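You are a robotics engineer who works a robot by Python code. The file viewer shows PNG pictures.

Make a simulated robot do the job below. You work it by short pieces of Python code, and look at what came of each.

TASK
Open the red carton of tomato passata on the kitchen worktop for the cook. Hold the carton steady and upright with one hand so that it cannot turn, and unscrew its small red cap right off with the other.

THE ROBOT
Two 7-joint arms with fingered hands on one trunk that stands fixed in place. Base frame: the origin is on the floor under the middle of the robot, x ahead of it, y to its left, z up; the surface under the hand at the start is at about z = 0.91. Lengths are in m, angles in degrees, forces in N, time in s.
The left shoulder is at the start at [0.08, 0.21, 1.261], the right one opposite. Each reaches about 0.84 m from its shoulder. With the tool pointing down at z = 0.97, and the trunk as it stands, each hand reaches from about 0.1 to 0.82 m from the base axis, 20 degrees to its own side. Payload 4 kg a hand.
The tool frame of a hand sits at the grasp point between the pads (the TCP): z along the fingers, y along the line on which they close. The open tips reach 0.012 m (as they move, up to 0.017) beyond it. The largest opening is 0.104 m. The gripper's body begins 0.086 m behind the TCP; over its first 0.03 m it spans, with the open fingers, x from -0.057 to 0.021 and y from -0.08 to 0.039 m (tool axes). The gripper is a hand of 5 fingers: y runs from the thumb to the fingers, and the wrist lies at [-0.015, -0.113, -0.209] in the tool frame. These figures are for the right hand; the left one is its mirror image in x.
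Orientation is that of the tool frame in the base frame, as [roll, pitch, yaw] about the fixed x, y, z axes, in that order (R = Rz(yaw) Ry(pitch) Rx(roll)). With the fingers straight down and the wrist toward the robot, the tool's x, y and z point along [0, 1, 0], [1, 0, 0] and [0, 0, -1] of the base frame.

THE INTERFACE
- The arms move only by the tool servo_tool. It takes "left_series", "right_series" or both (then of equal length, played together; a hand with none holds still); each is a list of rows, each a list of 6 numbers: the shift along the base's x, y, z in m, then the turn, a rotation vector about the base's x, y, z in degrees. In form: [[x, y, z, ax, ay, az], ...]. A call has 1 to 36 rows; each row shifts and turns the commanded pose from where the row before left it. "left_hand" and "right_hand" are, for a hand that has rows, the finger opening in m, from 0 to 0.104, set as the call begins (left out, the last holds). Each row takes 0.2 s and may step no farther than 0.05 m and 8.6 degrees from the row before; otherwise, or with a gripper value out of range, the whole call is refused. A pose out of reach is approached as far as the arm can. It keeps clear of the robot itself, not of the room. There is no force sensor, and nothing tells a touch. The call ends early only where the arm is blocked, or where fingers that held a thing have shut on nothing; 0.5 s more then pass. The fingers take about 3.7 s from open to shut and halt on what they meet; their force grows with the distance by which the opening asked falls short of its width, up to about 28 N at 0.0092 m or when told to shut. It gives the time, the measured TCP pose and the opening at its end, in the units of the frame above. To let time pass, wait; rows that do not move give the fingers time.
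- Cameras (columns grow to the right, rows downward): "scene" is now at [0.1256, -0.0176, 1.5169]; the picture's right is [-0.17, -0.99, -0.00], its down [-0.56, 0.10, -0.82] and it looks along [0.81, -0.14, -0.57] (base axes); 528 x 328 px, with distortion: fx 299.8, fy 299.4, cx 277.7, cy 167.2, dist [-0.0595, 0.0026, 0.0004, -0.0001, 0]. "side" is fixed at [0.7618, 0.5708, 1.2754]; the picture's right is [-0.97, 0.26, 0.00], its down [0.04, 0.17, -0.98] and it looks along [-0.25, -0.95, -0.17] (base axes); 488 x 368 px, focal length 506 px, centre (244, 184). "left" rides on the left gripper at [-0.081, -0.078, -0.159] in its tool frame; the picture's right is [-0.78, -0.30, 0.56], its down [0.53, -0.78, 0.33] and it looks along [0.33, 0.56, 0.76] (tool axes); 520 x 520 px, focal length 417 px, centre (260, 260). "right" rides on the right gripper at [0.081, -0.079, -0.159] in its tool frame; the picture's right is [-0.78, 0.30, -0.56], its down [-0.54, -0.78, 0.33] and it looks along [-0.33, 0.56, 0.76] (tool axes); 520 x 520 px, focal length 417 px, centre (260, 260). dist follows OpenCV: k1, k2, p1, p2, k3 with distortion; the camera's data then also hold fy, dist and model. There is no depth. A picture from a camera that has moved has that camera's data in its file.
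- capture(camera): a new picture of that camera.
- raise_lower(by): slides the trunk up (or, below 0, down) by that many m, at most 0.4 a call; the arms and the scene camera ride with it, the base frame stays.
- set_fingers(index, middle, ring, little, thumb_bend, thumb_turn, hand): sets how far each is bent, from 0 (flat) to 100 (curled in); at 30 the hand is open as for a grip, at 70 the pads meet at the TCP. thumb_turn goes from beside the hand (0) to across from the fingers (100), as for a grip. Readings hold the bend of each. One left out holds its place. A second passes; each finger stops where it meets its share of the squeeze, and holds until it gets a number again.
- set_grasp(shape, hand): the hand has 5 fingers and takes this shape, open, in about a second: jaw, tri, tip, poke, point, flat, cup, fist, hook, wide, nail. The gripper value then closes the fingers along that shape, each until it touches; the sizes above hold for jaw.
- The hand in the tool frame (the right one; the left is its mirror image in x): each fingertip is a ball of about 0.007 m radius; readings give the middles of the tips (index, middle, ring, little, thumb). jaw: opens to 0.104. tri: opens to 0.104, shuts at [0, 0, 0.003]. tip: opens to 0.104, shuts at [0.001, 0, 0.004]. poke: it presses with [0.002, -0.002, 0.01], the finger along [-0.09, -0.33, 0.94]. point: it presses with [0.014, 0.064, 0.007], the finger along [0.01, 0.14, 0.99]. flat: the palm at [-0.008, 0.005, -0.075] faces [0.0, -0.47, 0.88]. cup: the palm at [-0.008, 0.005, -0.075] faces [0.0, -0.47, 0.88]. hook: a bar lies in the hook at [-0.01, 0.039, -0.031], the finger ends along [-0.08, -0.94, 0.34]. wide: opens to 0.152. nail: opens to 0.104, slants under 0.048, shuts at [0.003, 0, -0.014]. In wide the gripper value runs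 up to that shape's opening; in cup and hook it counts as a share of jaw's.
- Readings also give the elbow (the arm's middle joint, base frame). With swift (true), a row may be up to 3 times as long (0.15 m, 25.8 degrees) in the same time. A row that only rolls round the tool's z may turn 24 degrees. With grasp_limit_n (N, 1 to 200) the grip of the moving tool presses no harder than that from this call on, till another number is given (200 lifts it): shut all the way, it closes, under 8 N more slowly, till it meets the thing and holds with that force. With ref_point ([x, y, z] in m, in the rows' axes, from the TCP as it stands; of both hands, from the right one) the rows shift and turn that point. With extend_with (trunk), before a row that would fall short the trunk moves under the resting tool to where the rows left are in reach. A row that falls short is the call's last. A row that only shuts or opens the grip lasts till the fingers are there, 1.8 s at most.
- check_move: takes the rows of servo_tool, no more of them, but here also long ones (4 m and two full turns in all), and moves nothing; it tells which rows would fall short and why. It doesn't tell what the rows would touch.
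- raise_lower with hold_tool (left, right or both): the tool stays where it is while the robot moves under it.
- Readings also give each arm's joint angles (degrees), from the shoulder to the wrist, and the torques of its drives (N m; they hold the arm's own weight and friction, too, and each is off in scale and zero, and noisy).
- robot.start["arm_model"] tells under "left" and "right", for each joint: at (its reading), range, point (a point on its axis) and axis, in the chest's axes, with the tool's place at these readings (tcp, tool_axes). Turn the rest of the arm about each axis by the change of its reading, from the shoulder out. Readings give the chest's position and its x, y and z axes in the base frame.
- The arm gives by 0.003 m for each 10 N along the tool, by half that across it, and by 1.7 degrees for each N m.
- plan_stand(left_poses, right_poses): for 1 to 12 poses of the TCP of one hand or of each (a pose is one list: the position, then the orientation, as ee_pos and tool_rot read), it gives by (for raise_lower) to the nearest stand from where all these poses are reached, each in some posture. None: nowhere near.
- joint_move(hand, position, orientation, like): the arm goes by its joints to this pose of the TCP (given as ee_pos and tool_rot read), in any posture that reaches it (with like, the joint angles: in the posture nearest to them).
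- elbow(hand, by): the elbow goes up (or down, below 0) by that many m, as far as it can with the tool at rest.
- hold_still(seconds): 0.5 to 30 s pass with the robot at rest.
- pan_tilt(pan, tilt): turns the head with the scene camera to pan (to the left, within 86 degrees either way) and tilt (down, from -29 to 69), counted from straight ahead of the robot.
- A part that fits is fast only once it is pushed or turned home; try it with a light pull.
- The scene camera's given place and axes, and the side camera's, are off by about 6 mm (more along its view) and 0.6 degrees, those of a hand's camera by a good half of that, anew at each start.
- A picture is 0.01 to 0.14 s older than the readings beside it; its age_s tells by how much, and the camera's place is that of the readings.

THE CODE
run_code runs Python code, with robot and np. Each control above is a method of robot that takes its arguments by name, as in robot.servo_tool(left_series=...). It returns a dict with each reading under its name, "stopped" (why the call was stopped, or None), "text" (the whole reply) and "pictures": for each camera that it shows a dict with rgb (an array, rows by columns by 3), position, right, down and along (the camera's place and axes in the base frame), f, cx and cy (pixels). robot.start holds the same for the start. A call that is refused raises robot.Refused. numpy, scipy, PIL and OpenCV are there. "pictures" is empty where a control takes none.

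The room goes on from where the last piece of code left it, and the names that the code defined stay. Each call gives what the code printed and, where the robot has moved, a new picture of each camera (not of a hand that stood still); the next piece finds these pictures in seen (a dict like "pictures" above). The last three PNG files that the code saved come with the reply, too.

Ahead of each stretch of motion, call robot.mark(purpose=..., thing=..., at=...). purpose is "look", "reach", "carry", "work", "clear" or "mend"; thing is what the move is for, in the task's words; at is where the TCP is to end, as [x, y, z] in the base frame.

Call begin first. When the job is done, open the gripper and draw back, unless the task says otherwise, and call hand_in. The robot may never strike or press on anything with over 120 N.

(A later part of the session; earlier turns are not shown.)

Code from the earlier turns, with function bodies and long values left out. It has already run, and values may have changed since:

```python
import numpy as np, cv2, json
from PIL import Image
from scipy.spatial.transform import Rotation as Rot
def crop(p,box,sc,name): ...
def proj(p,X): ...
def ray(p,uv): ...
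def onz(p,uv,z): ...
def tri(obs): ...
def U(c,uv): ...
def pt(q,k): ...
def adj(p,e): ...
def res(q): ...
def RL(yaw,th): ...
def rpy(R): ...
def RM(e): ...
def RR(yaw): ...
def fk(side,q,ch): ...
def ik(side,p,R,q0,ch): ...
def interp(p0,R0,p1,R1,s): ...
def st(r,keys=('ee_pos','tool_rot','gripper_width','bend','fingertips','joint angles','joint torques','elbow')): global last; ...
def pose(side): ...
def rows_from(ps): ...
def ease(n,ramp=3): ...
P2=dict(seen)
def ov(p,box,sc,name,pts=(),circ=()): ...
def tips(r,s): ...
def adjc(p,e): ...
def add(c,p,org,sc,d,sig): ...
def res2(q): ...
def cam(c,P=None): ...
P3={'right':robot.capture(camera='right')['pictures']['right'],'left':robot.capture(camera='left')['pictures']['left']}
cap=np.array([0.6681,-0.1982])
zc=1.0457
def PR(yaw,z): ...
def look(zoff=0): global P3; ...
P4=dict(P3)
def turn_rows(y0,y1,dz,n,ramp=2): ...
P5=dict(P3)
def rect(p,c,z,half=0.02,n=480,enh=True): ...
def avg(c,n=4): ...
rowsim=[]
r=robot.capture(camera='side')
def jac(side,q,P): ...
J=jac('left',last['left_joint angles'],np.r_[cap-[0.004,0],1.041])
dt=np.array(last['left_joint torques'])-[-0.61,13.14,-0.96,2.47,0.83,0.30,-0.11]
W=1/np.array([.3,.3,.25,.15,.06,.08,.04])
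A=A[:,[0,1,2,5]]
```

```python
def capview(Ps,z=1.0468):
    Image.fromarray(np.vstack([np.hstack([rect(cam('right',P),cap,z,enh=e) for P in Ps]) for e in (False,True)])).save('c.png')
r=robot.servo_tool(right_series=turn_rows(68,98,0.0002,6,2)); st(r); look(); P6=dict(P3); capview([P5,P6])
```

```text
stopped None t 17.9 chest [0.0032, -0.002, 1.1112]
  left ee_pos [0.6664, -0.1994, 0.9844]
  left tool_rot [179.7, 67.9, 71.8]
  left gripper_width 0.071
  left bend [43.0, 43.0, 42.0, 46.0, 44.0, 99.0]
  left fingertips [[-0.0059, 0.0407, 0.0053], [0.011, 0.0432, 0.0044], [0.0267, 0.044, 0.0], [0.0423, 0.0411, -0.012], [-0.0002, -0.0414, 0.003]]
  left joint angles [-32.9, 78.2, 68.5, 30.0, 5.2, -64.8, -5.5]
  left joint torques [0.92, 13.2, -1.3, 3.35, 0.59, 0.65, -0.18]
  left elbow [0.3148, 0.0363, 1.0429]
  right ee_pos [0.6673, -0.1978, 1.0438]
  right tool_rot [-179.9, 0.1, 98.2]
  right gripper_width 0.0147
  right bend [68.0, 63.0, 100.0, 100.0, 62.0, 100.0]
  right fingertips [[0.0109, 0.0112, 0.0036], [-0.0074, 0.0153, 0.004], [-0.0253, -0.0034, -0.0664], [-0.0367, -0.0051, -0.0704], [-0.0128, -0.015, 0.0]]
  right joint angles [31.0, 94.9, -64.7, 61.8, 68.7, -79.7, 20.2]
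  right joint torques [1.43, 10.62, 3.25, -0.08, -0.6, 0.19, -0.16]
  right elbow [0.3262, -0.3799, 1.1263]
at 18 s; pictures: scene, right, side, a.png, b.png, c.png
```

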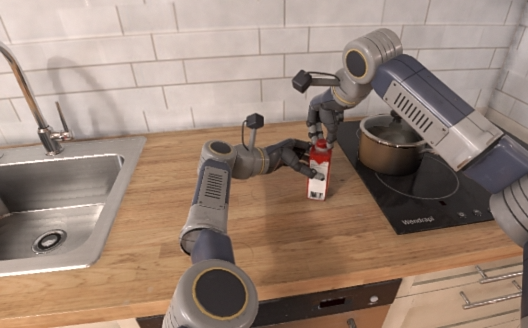

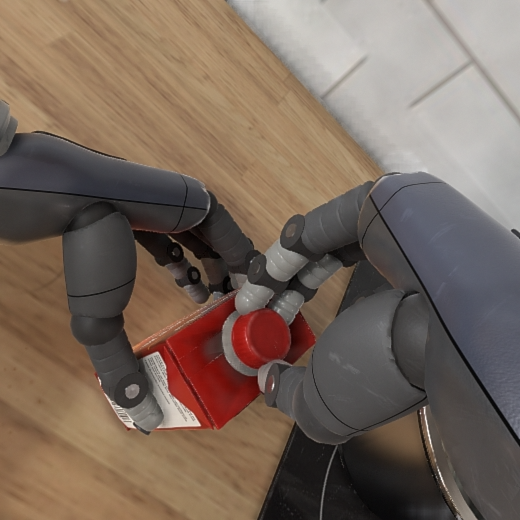

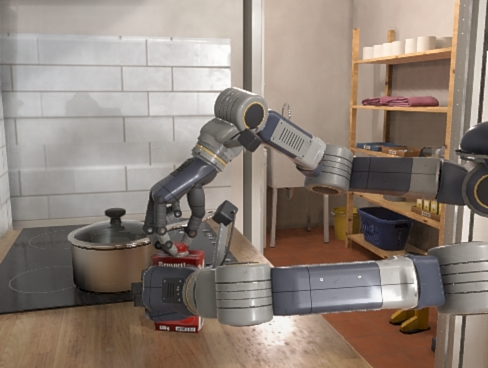

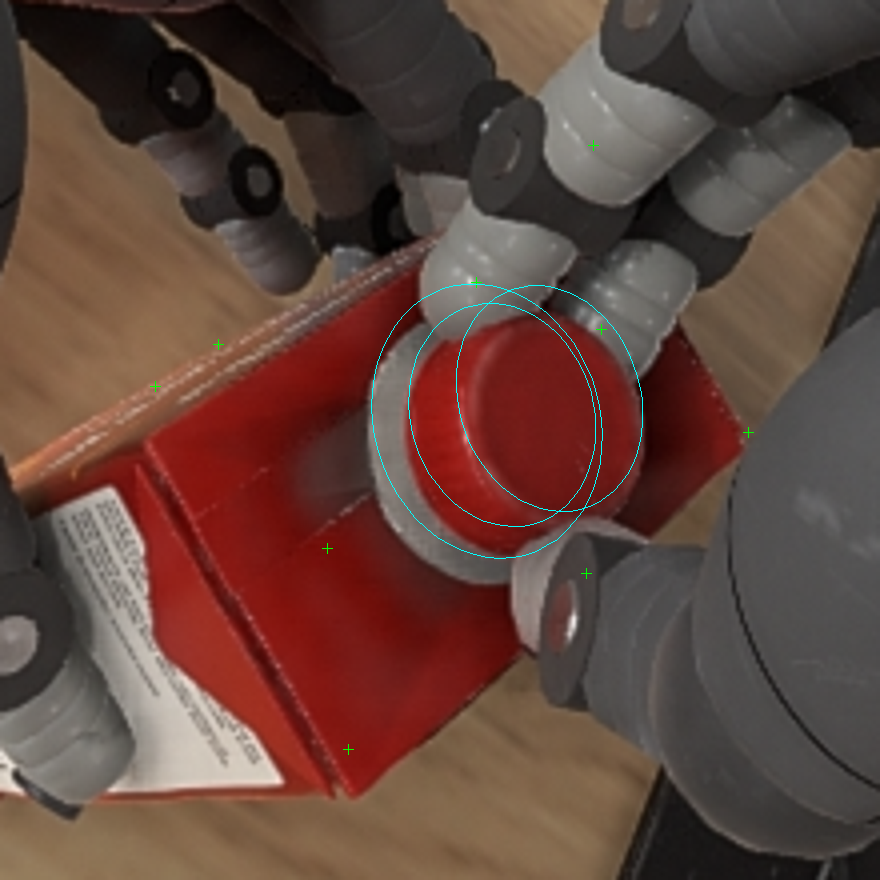

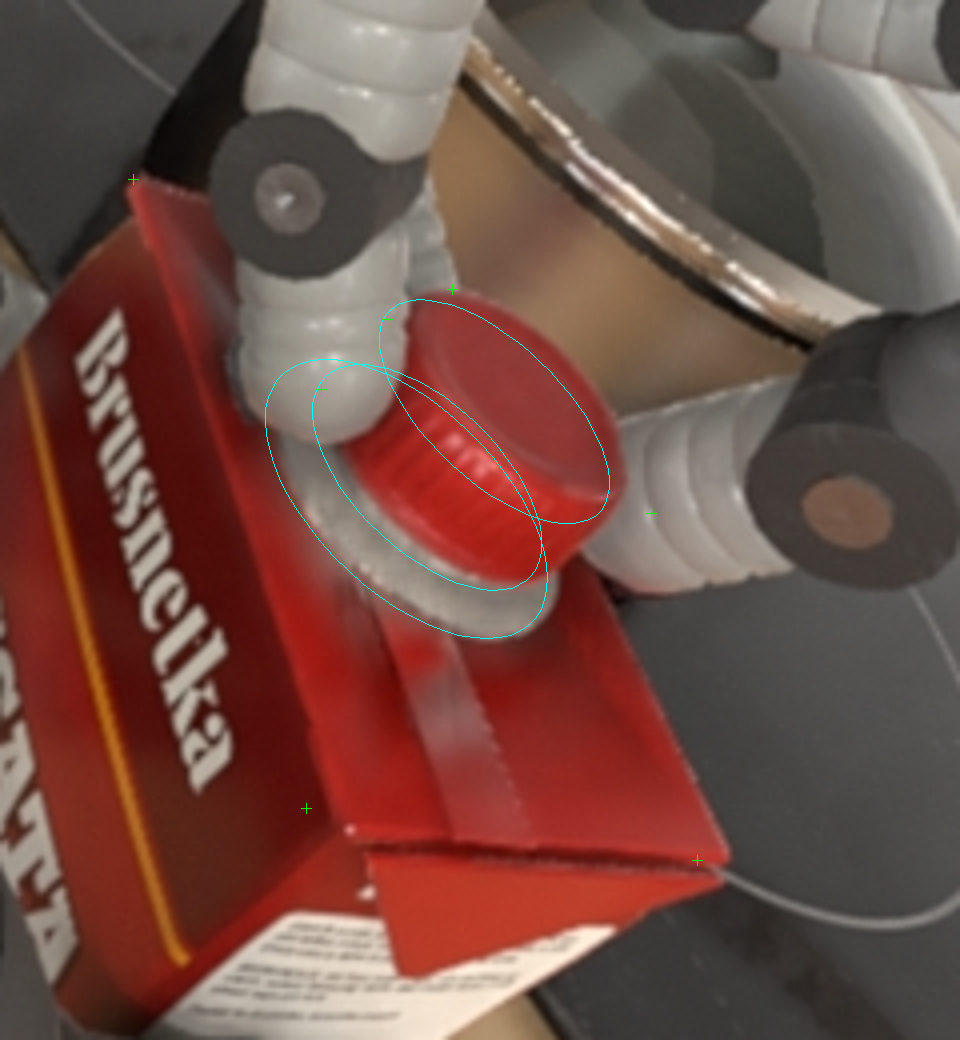

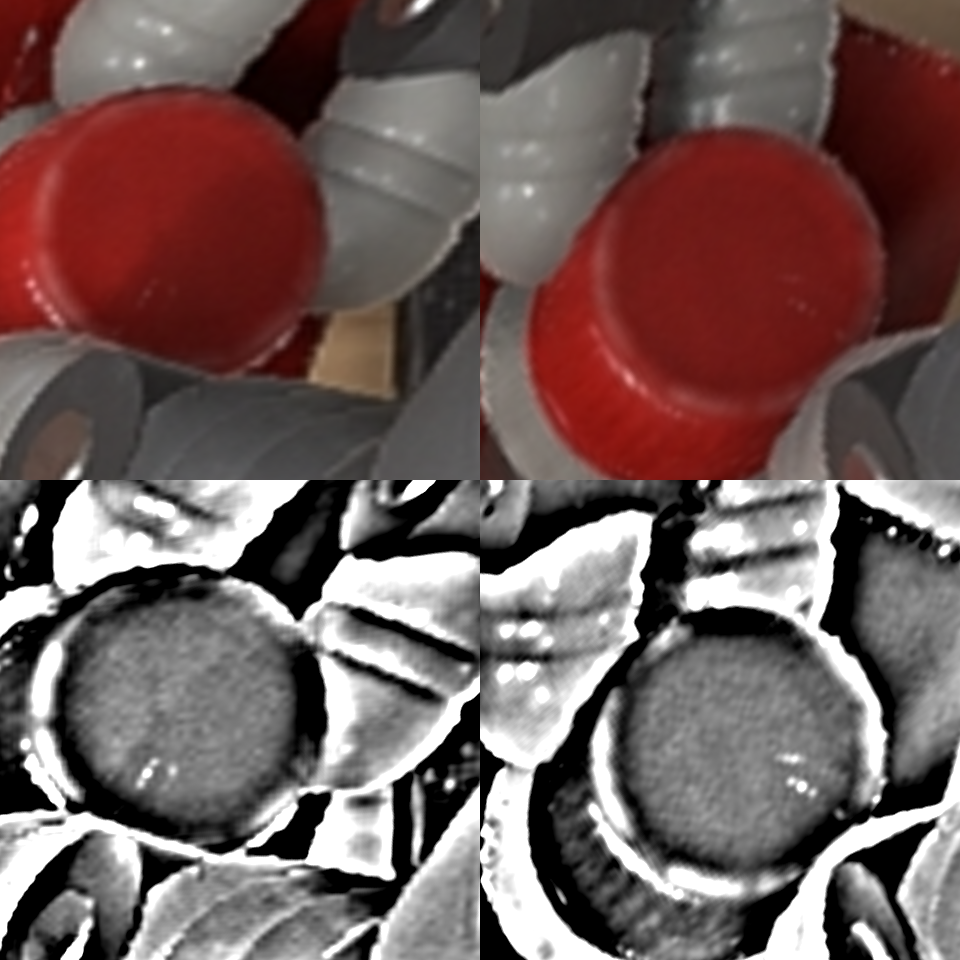

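```python
r=robot.servo_tool(right_series=turn_rows(98,153,0.0006,8,2)); st(r); look(); P7=dict(P3); capview([P6,P7],1.0478)
```

```text
stopped None t 20.0 chest [0.003, -0.0022, 1.1116]
  left ee_pos [0.667, -0.1982, 0.9859]
  left tool_rot [179.2, 68.1, 71.6]
  left gripper_width 0.071
  left bend [44.0, 43.0, 43.0, 46.0, 44.0, 100.0]
  left fingertips [[-0.0075, 0.0401, 0.0048], [0.0108, 0.0421, 0.0039], [0.0267, 0.044, 0.0], [0.0423, 0.0411, -0.012], [0.0003, -0.0432, 0.003]]
  left joint angles [-33.0, 78.1, 68.6, 30.4, 5.3, -64.9, -5.7]
  left joint torques [0.25, 12.35, -1.28, 2.51, 0.44, 0.86, -0.14]
  left elbow [0.3131, 0.0363, 1.0405]
  right ee_pos [0.6695, -0.1985, 1.0454]
  right tool_rot [-180.0, 0.1, 152.8]
  right gripper_width 0.014
  right bend [63.0, 66.0, 100.0, 100.0, 62.0, 100.0]
  right fingertips [[0.0123, 0.0138, 0.0044], [-0.008, 0.0137, 0.0042], [-0.0253, -0.0034, -0.0664], [-0.0367, -0.0051, -0.0704], [-0.0008, -0.017, 0.0017]]
  right joint angles [21.4, 96.4, -53.0, 28.3, 90.6, -91.3, -53.5]
  right joint torques [-0.5, 11.77, 1.88, 2.6, 1.66, -0.28, 0.09]
  right elbow [0.3545, -0.3376, 1.1308]
at 20 s; pictures: scene, right, side, a.png, b.png, c.png
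```

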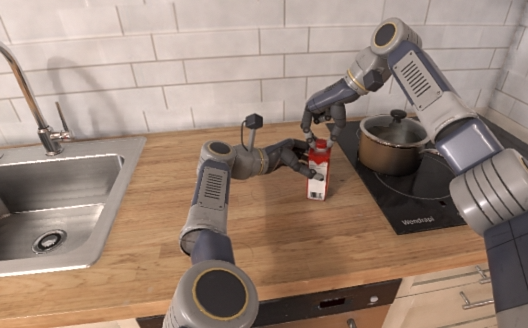

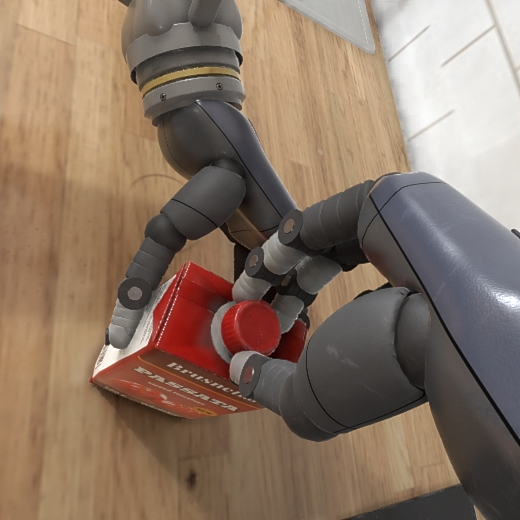

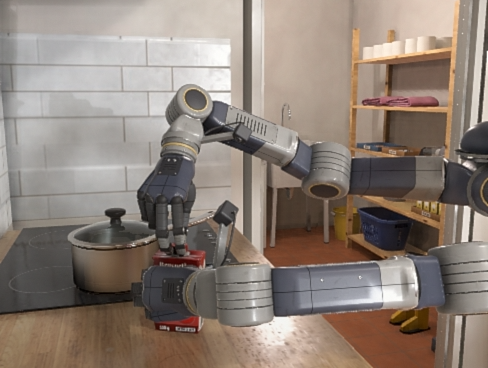

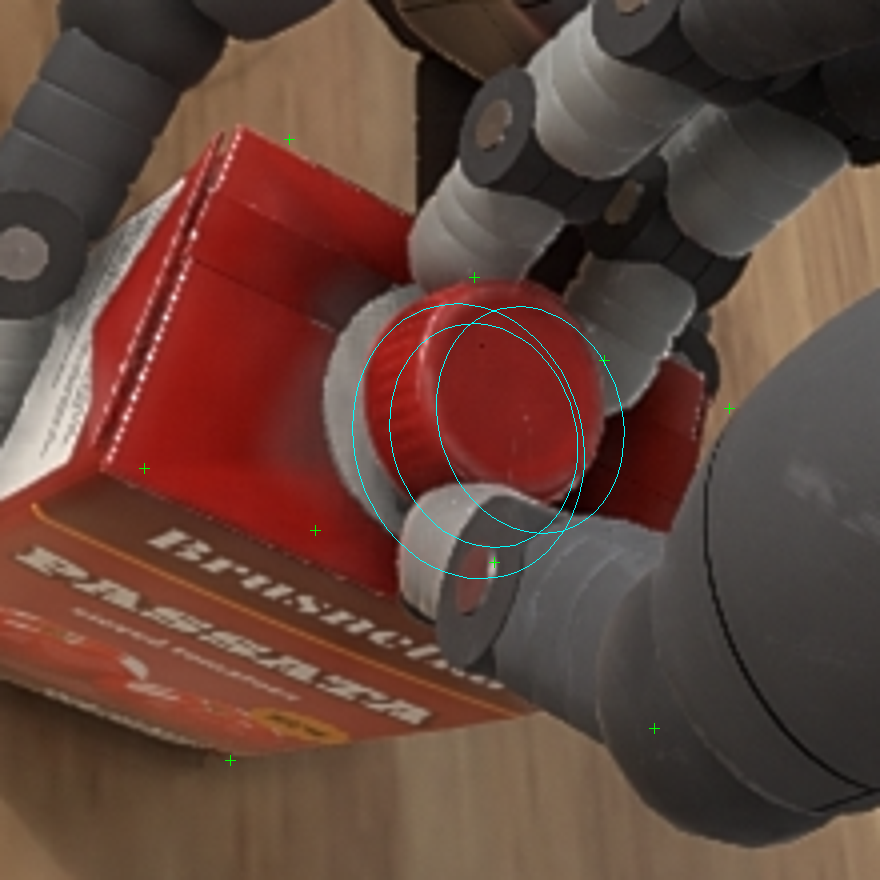

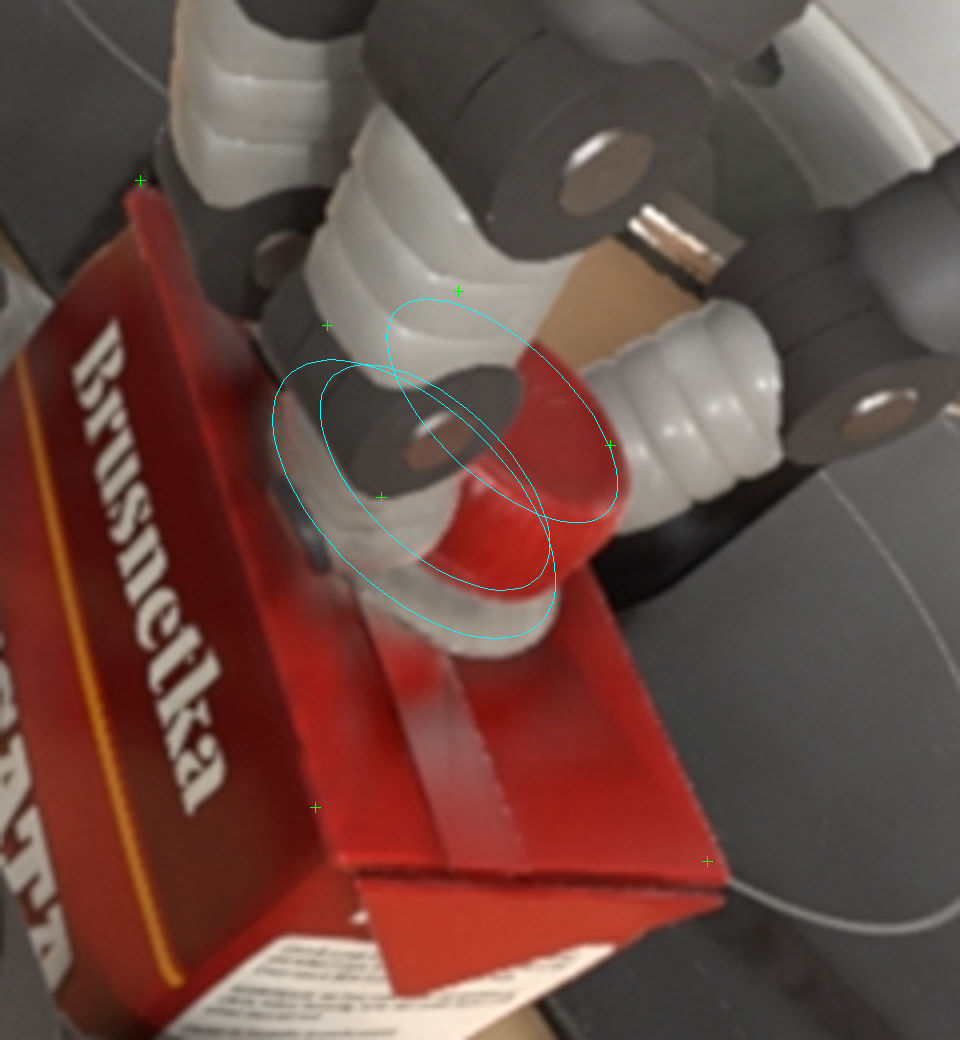

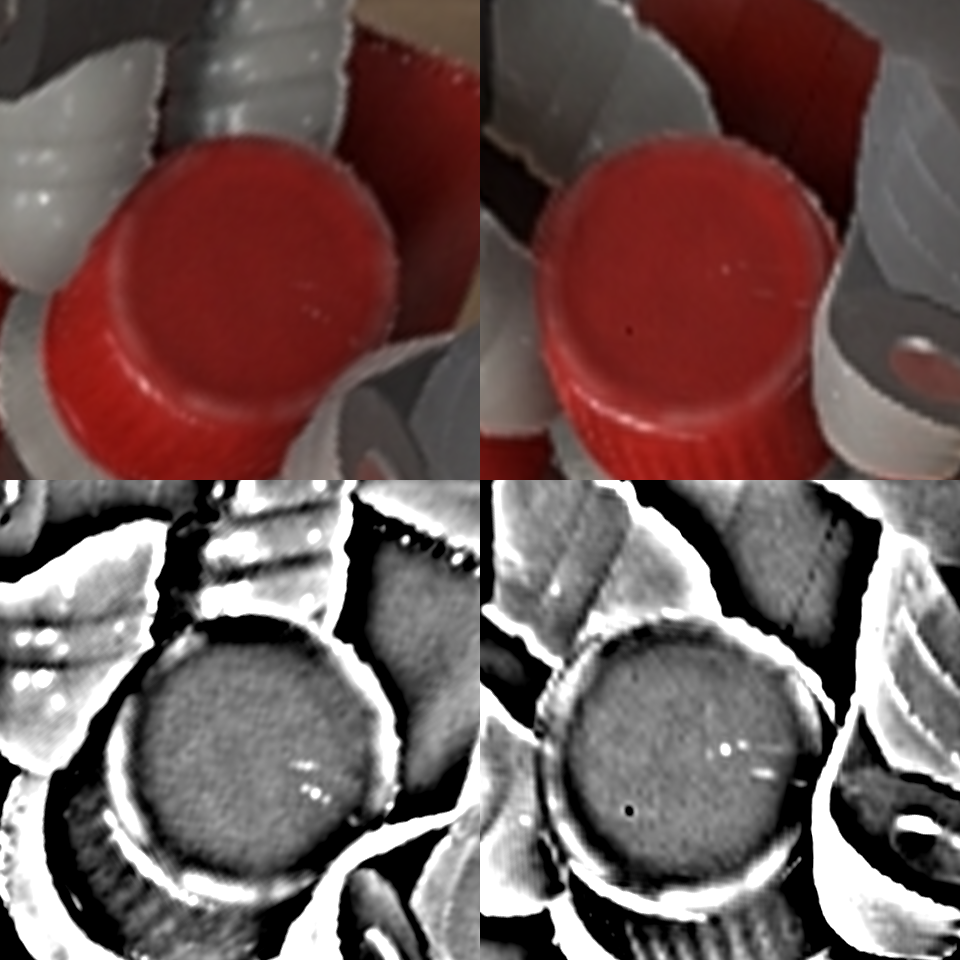

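```python
robot.mark(purpose='work',thing='small red cap',at=[float(x) for x in PR(24,zc+0.001)[0]])
r=robot.servo_tool(right_series=[[0]*6],right_hand=0.044); print(r['right_gripper_width'],r['stopped'])
P8={'right':robot.capture(camera='right')['pictures']['right']}
if r['right_gripper_width']>0.036:
    r=robot.servo_tool(right_series=turn_rows(153,24,0.0,17,2))
st(r); look(0.001); P9=dict(P3); capview([P8,P9],1.0478)
```

```text
0.0446 None
stopped None t 25.3 chest [0.0033, -0.0018, 1.1112]
  left ee_pos [0.6655, -0.1976, 0.9833]
  left tool_rot [179.5, 68.1, 71.8]
  left gripper_width 0.0688
  left bend [43.0, 43.0, 42.0, 46.0, 45.0, 99.0]
  left fingertips [[-0.0064, 0.0421, 0.0039], [0.0113, 0.0426, 0.0044], [0.0273, 0.0443, 0.0004], [0.0423, 0.0411, -0.012], [0.0001, -0.0407, 0.0036]]
  left joint angles [-33.0, 78.1, 68.6, 30.4, 5.2, -64.8, -5.5]
  left joint torques [-0.84, 13.02, -1.05, 2.9, 0.75, 0.26, -0.11]
  left elbow [0.3147, 0.0353, 1.0419]
  right ee_pos [0.6654, -0.1982, 1.0462]
  right tool_rot [-179.8, 0.2, 23.9]
  right gripper_width 0.0449
  right bend [53.0, 53.0, 95.0, 96.0, 52.0, 100.0]
  right fingertips [[0.0083, 0.03, 0.0045], [-0.0089, 0.0285, 0.0039], [-0.0254, -0.0067, -0.0547], [-0.0359, -0.0086, -0.0624], [0.0002, -0.0303, 0.0028]]
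  right joint angles [7.6, 102.3, -78.6, 38.3, 50.1, -108.0, 86.0]
  right joint torques [0.08, 11.75, 1.04, -0.49, -1.35, 0.05, -0.05]
  right elbow [0.3678, -0.2684, 1.1721]
at 25 s; pictures: scene, right, side, a.png, b.png, c.png
```

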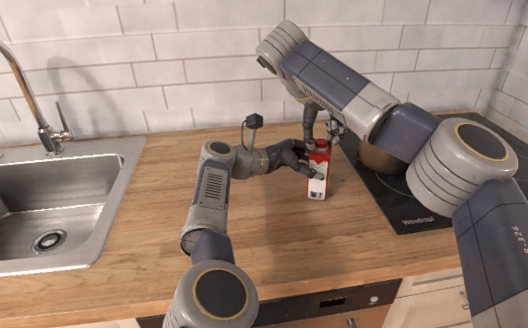

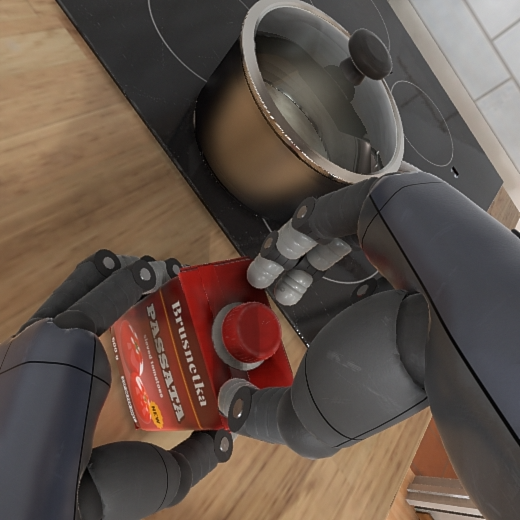

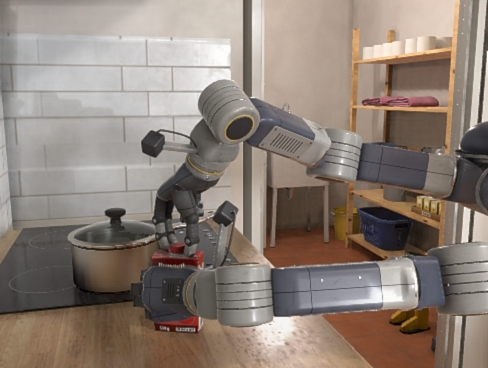

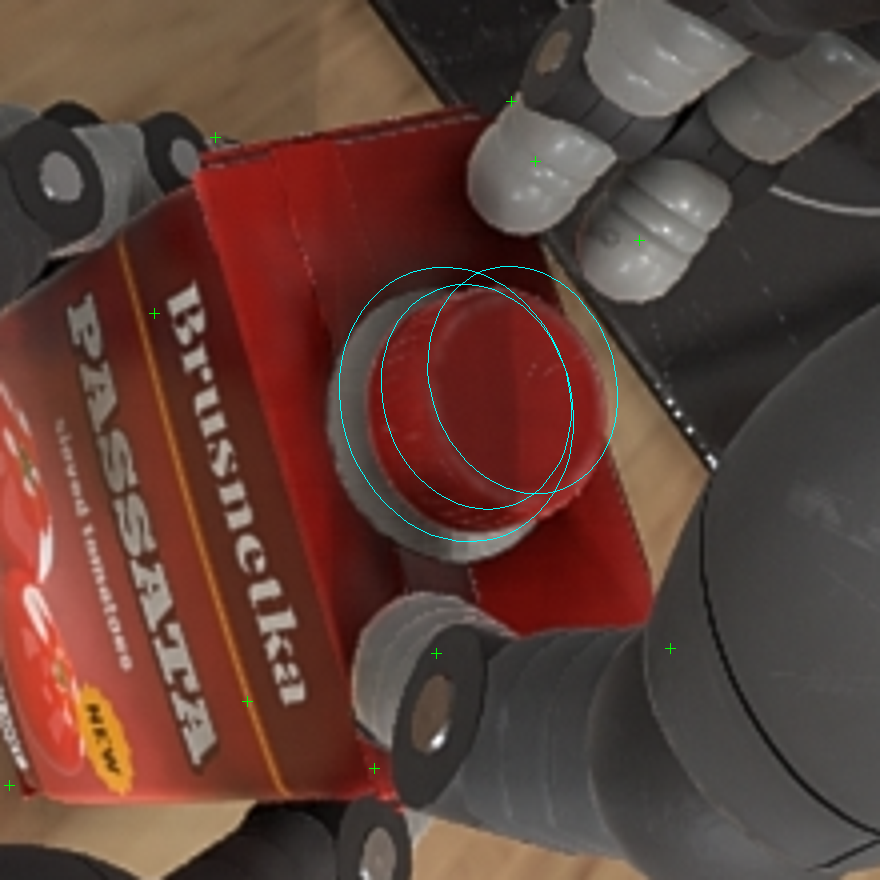

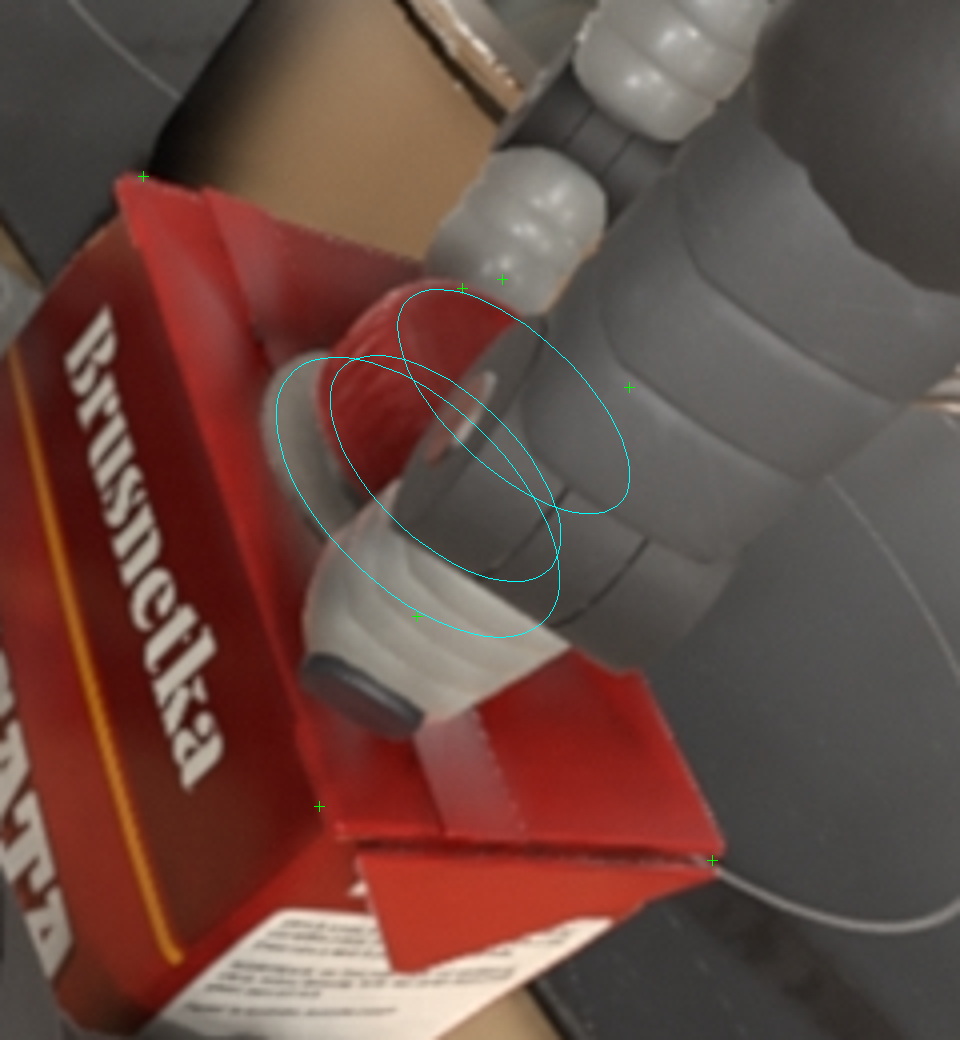

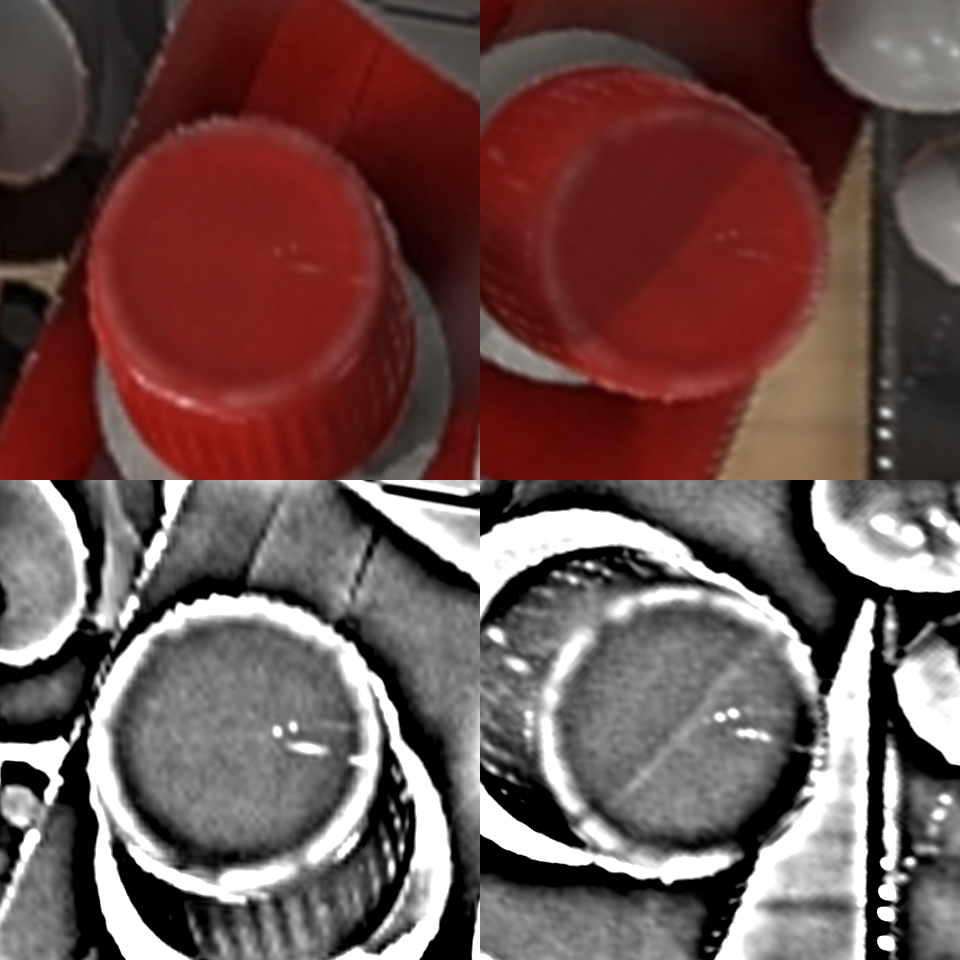

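```python
cap=cap+[-0.0006,0.0011]
robot.mark(purpose='work',thing='small red cap',at=[float(x) for x in PR(154,zc+0.0022)[0]])
r=robot.servo_tool(right_series=[[-0.0003,0.00055,0,0,0,0]]*2+[[0]*6]*5,right_hand=0.0,grasp_limit_n=16); print(r['right_gripper_width'],r['stopped'],r['right_fingertips'])
if r['stopped'] is None and 0.012<r['right_gripper_width']<0.028:
    r=robot.servo_tool(right_series=turn_rows(24,154,0.0012,17,2))
st(r); look(0.002); P10=dict(P3); capview([P9,P10],1.0488)
```

```text
0.0182 None [[0.0099, 0.0155, 0.0041], [-0.0087, 0.0138, 0.0031], [-0.0249, -0.0041, -0.066], [-0.0373, -0.006, -0.0698], [-0.0005, -0.0188, 0.0016]]
stopped None t 32.3 chest [0.0031, -0.0023, 1.111]
  left ee_pos [0.6659, -0.1981, 0.9846]
  left tool_rot [178.8, 67.8, 71.0]
  left gripper_width 0.0696
  left bend [44.0, 43.0, 43.0, 46.0, 44.0, 99.0]
  left fingertips [[-0.0061, 0.0392, 0.0046], [0.0104, 0.0419, 0.0041], [0.0266, 0.0439, 0.0008], [0.0423, 0.0411, -0.012], [-0.0004, -0.0421, 0.0022]]
  left joint angles [-33.2, 78.0, 68.6, 30.7, 5.4, -65.0, -5.8]
  left joint torques [-0.28, 12.17, -1.56, 2.27, 0.59, 0.67, -0.07]
  left elbow [0.3133, 0.0355, 1.0445]
  right ee_pos [0.6681, -0.1967, 1.0476]
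  right tool_rot [179.6, 0.2, 154.0]
  right gripper_width 0.0169
  right bend [64.0, 66.0, 100.0, 100.0, 62.0, 100.0]
  right fingertips [[0.0091, 0.0148, 0.0044], [-0.0089, 0.0127, 0.0039], [-0.0249, -0.0041, -0.066], [-0.0373, -0.006, -0.0698], [-0.0011, -0.0197, 0.0031]]
  right joint angles [21.5, 97.0, -54.5, 27.6, 92.7, -91.4, -54.8]
  right joint torques [-1.68, 11.69, 1.97, 2.1, 1.76, -0.31, 0.02]
  right elbow [0.3526, -0.3366, 1.1365]
at 32 s; pictures: scene, right, side, a.png, b.png, c.png
```

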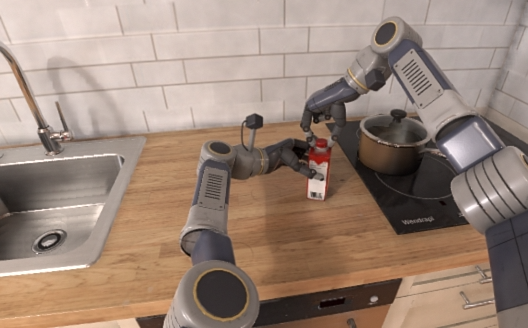

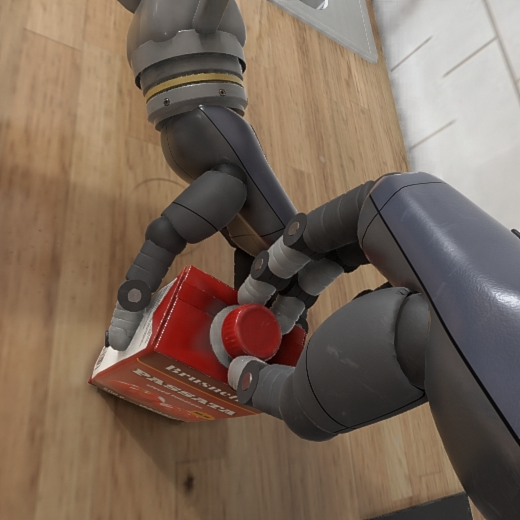

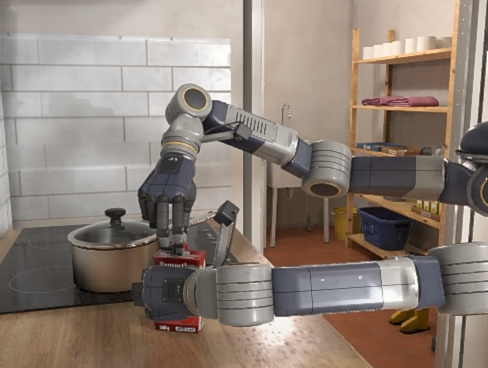

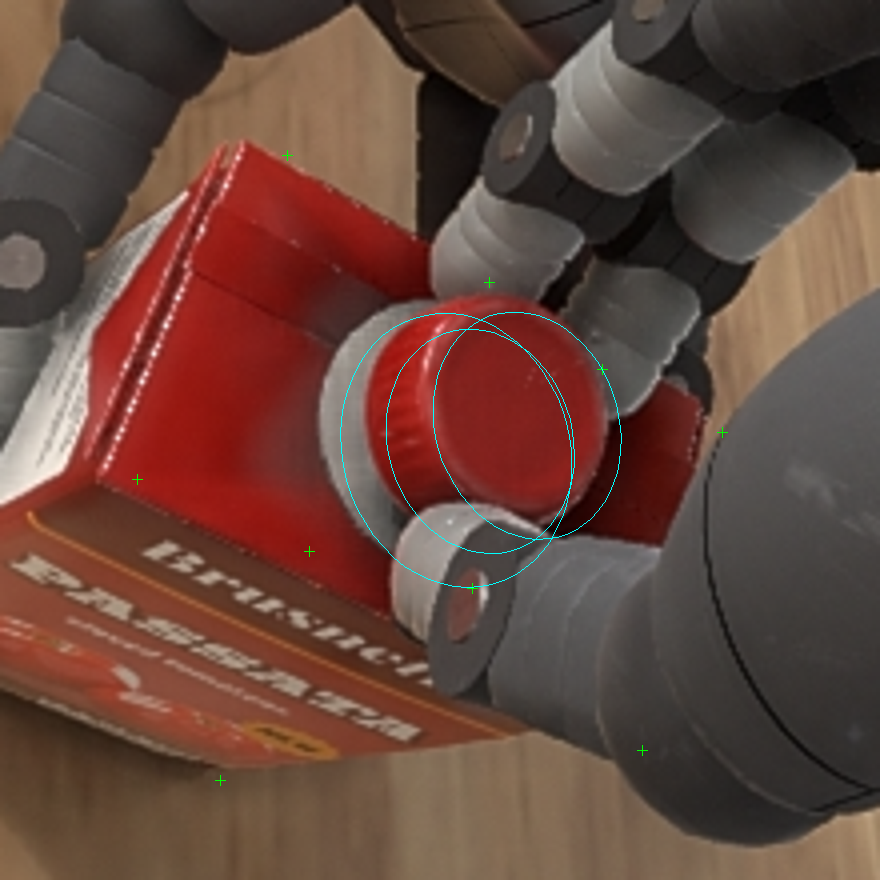

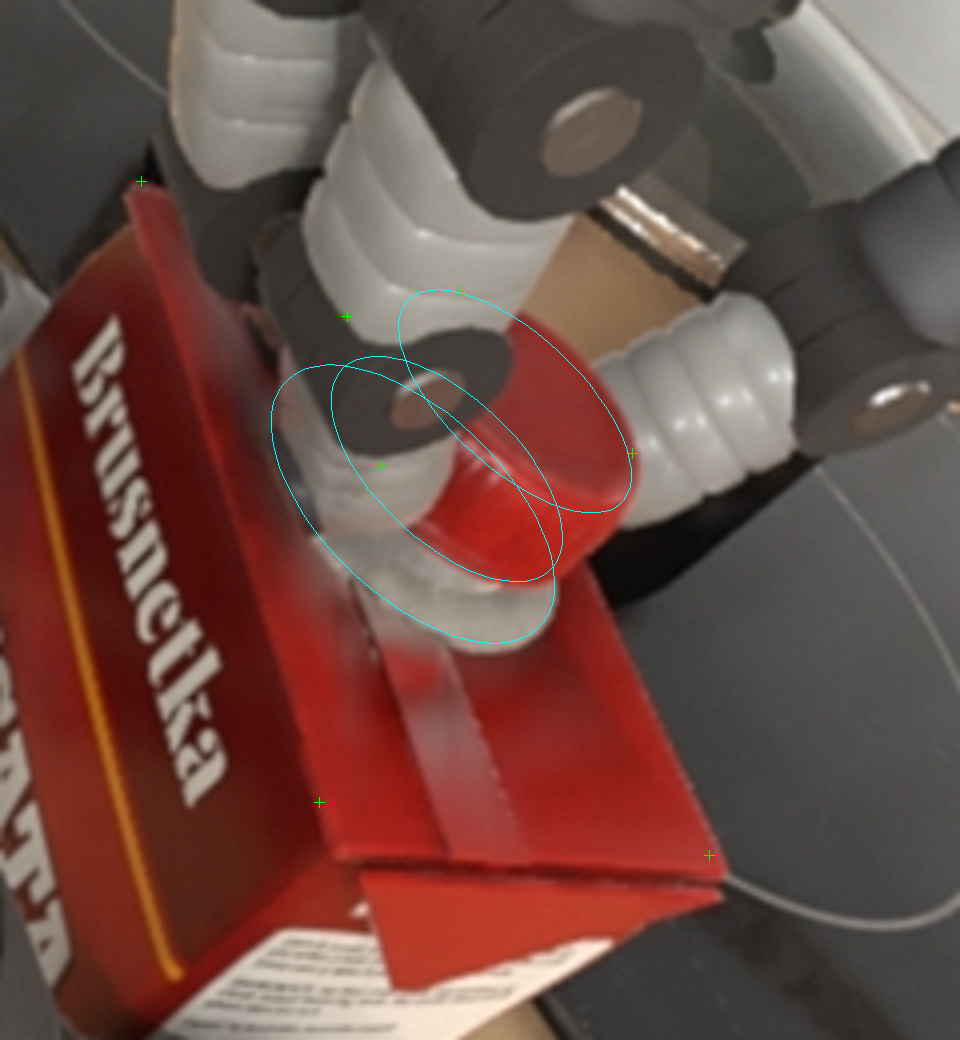

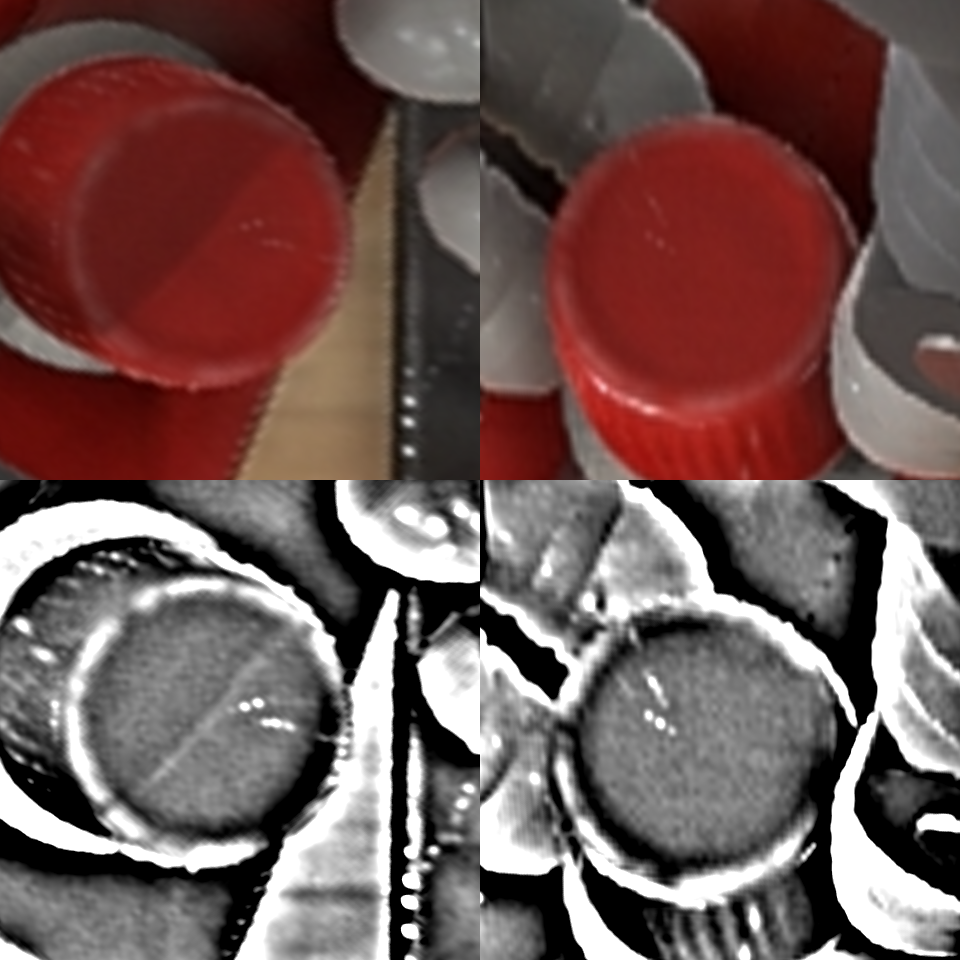

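```python
def stroke(zend,dz=0.0013):
    robot.mark(purpose='work',thing='small red cap',at=[float(x) for x in PR(154,zend)[0]])
    r=robot.servo_tool(right_series=[[0]*6],right_hand=0.042); print(r['right_gripper_width'],r['stopped'])
    if r['right_gripper_width']<0.036: return r
    r=robot.servo_tool(right_series=turn_rows(154,24,0.0,17,2))
    if r['stopped']: return r
    global Pmid
    Pmid={'right':robot.capture(camera='right')['pictures']['right'],'left':robot.capture(camera='left')['pictures']['left']}
    r=robot.servo_tool(right_series=[[0]*6],right_hand=0.0,grasp_limit_n=16); print(r['right_gripper_width'],r['stopped'],r['right_fingertips'])
    if r['stopped'] is None and 0.012<r['right_gripper_width']<0.028:
        r=robot.servo_tool(right_series=turn_rows(24,154,dz,17,2))
    return r
r=stroke(zc+0.0036)
st(r); look(0.0035); P11=dict(P3); capview([Pmid,P11],1.050)
```

```text
0.042 None
0.0201 None [[0.0092, 0.0172, 0.0038], [-0.0091, 0.0147, 0.0022], [-0.0248, -0.0066, -0.059], [-0.0363, -0.0083, -0.0643], [-0.0013, -0.0173, 0.0029]]
stopped None t 43.1 chest [0.0036, -0.0013, 1.1098]
  left ee_pos [0.666, -0.1985, 0.9857]
  left tool_rot [179.0, 68.1, 71.4]
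  left gripper_width 0.0694
  left bend [44.0, 43.0, 42.0, 46.0, 45.0, 100.0]
  left fingertips [[-0.0063, 0.0408, 0.0038], [0.0114, 0.0438, 0.0052], [0.0268, 0.044, 0.0011], [0.0423, 0.0411, -0.012], [0.0, -0.0416, 0.0027]]
  left joint angles [-33.1, 78.1, 68.6, 30.6, 5.3, -65.1, -5.5]
  left joint torques [-1.14, 11.81, -1.06, 2.88, 0.58, 0.65, -0.17]
  left elbow [0.3155, 0.0343, 1.0395]
  right ee_pos [0.6673, -0.1955, 1.0488]
  right tool_rot [180.0, -0.1, 154.3]
  right gripper_width 0.018
  right bend [63.0, 65.0, 100.0, 100.0, 62.0, 100.0]
  right fingertips [[0.0086, 0.0161, 0.0047], [-0.0085, 0.0141, 0.0033], [-0.0251, -0.0043, -0.0662], [-0.0371, -0.0063, -0.0705], [-0.0018, -0.018, 0.0025]]
  right joint angles [20.8, 97.7, -54.9, 26.2, 93.0, -92.0, -55.3]
  right joint torques [-1.31, 11.63, 1.65, 1.99, 2.02, -0.11, 0.02]
  right elbow [0.3528, -0.3314, 1.14]
at 43 s; pictures: scene, side, a.png, b.png, c.png
```

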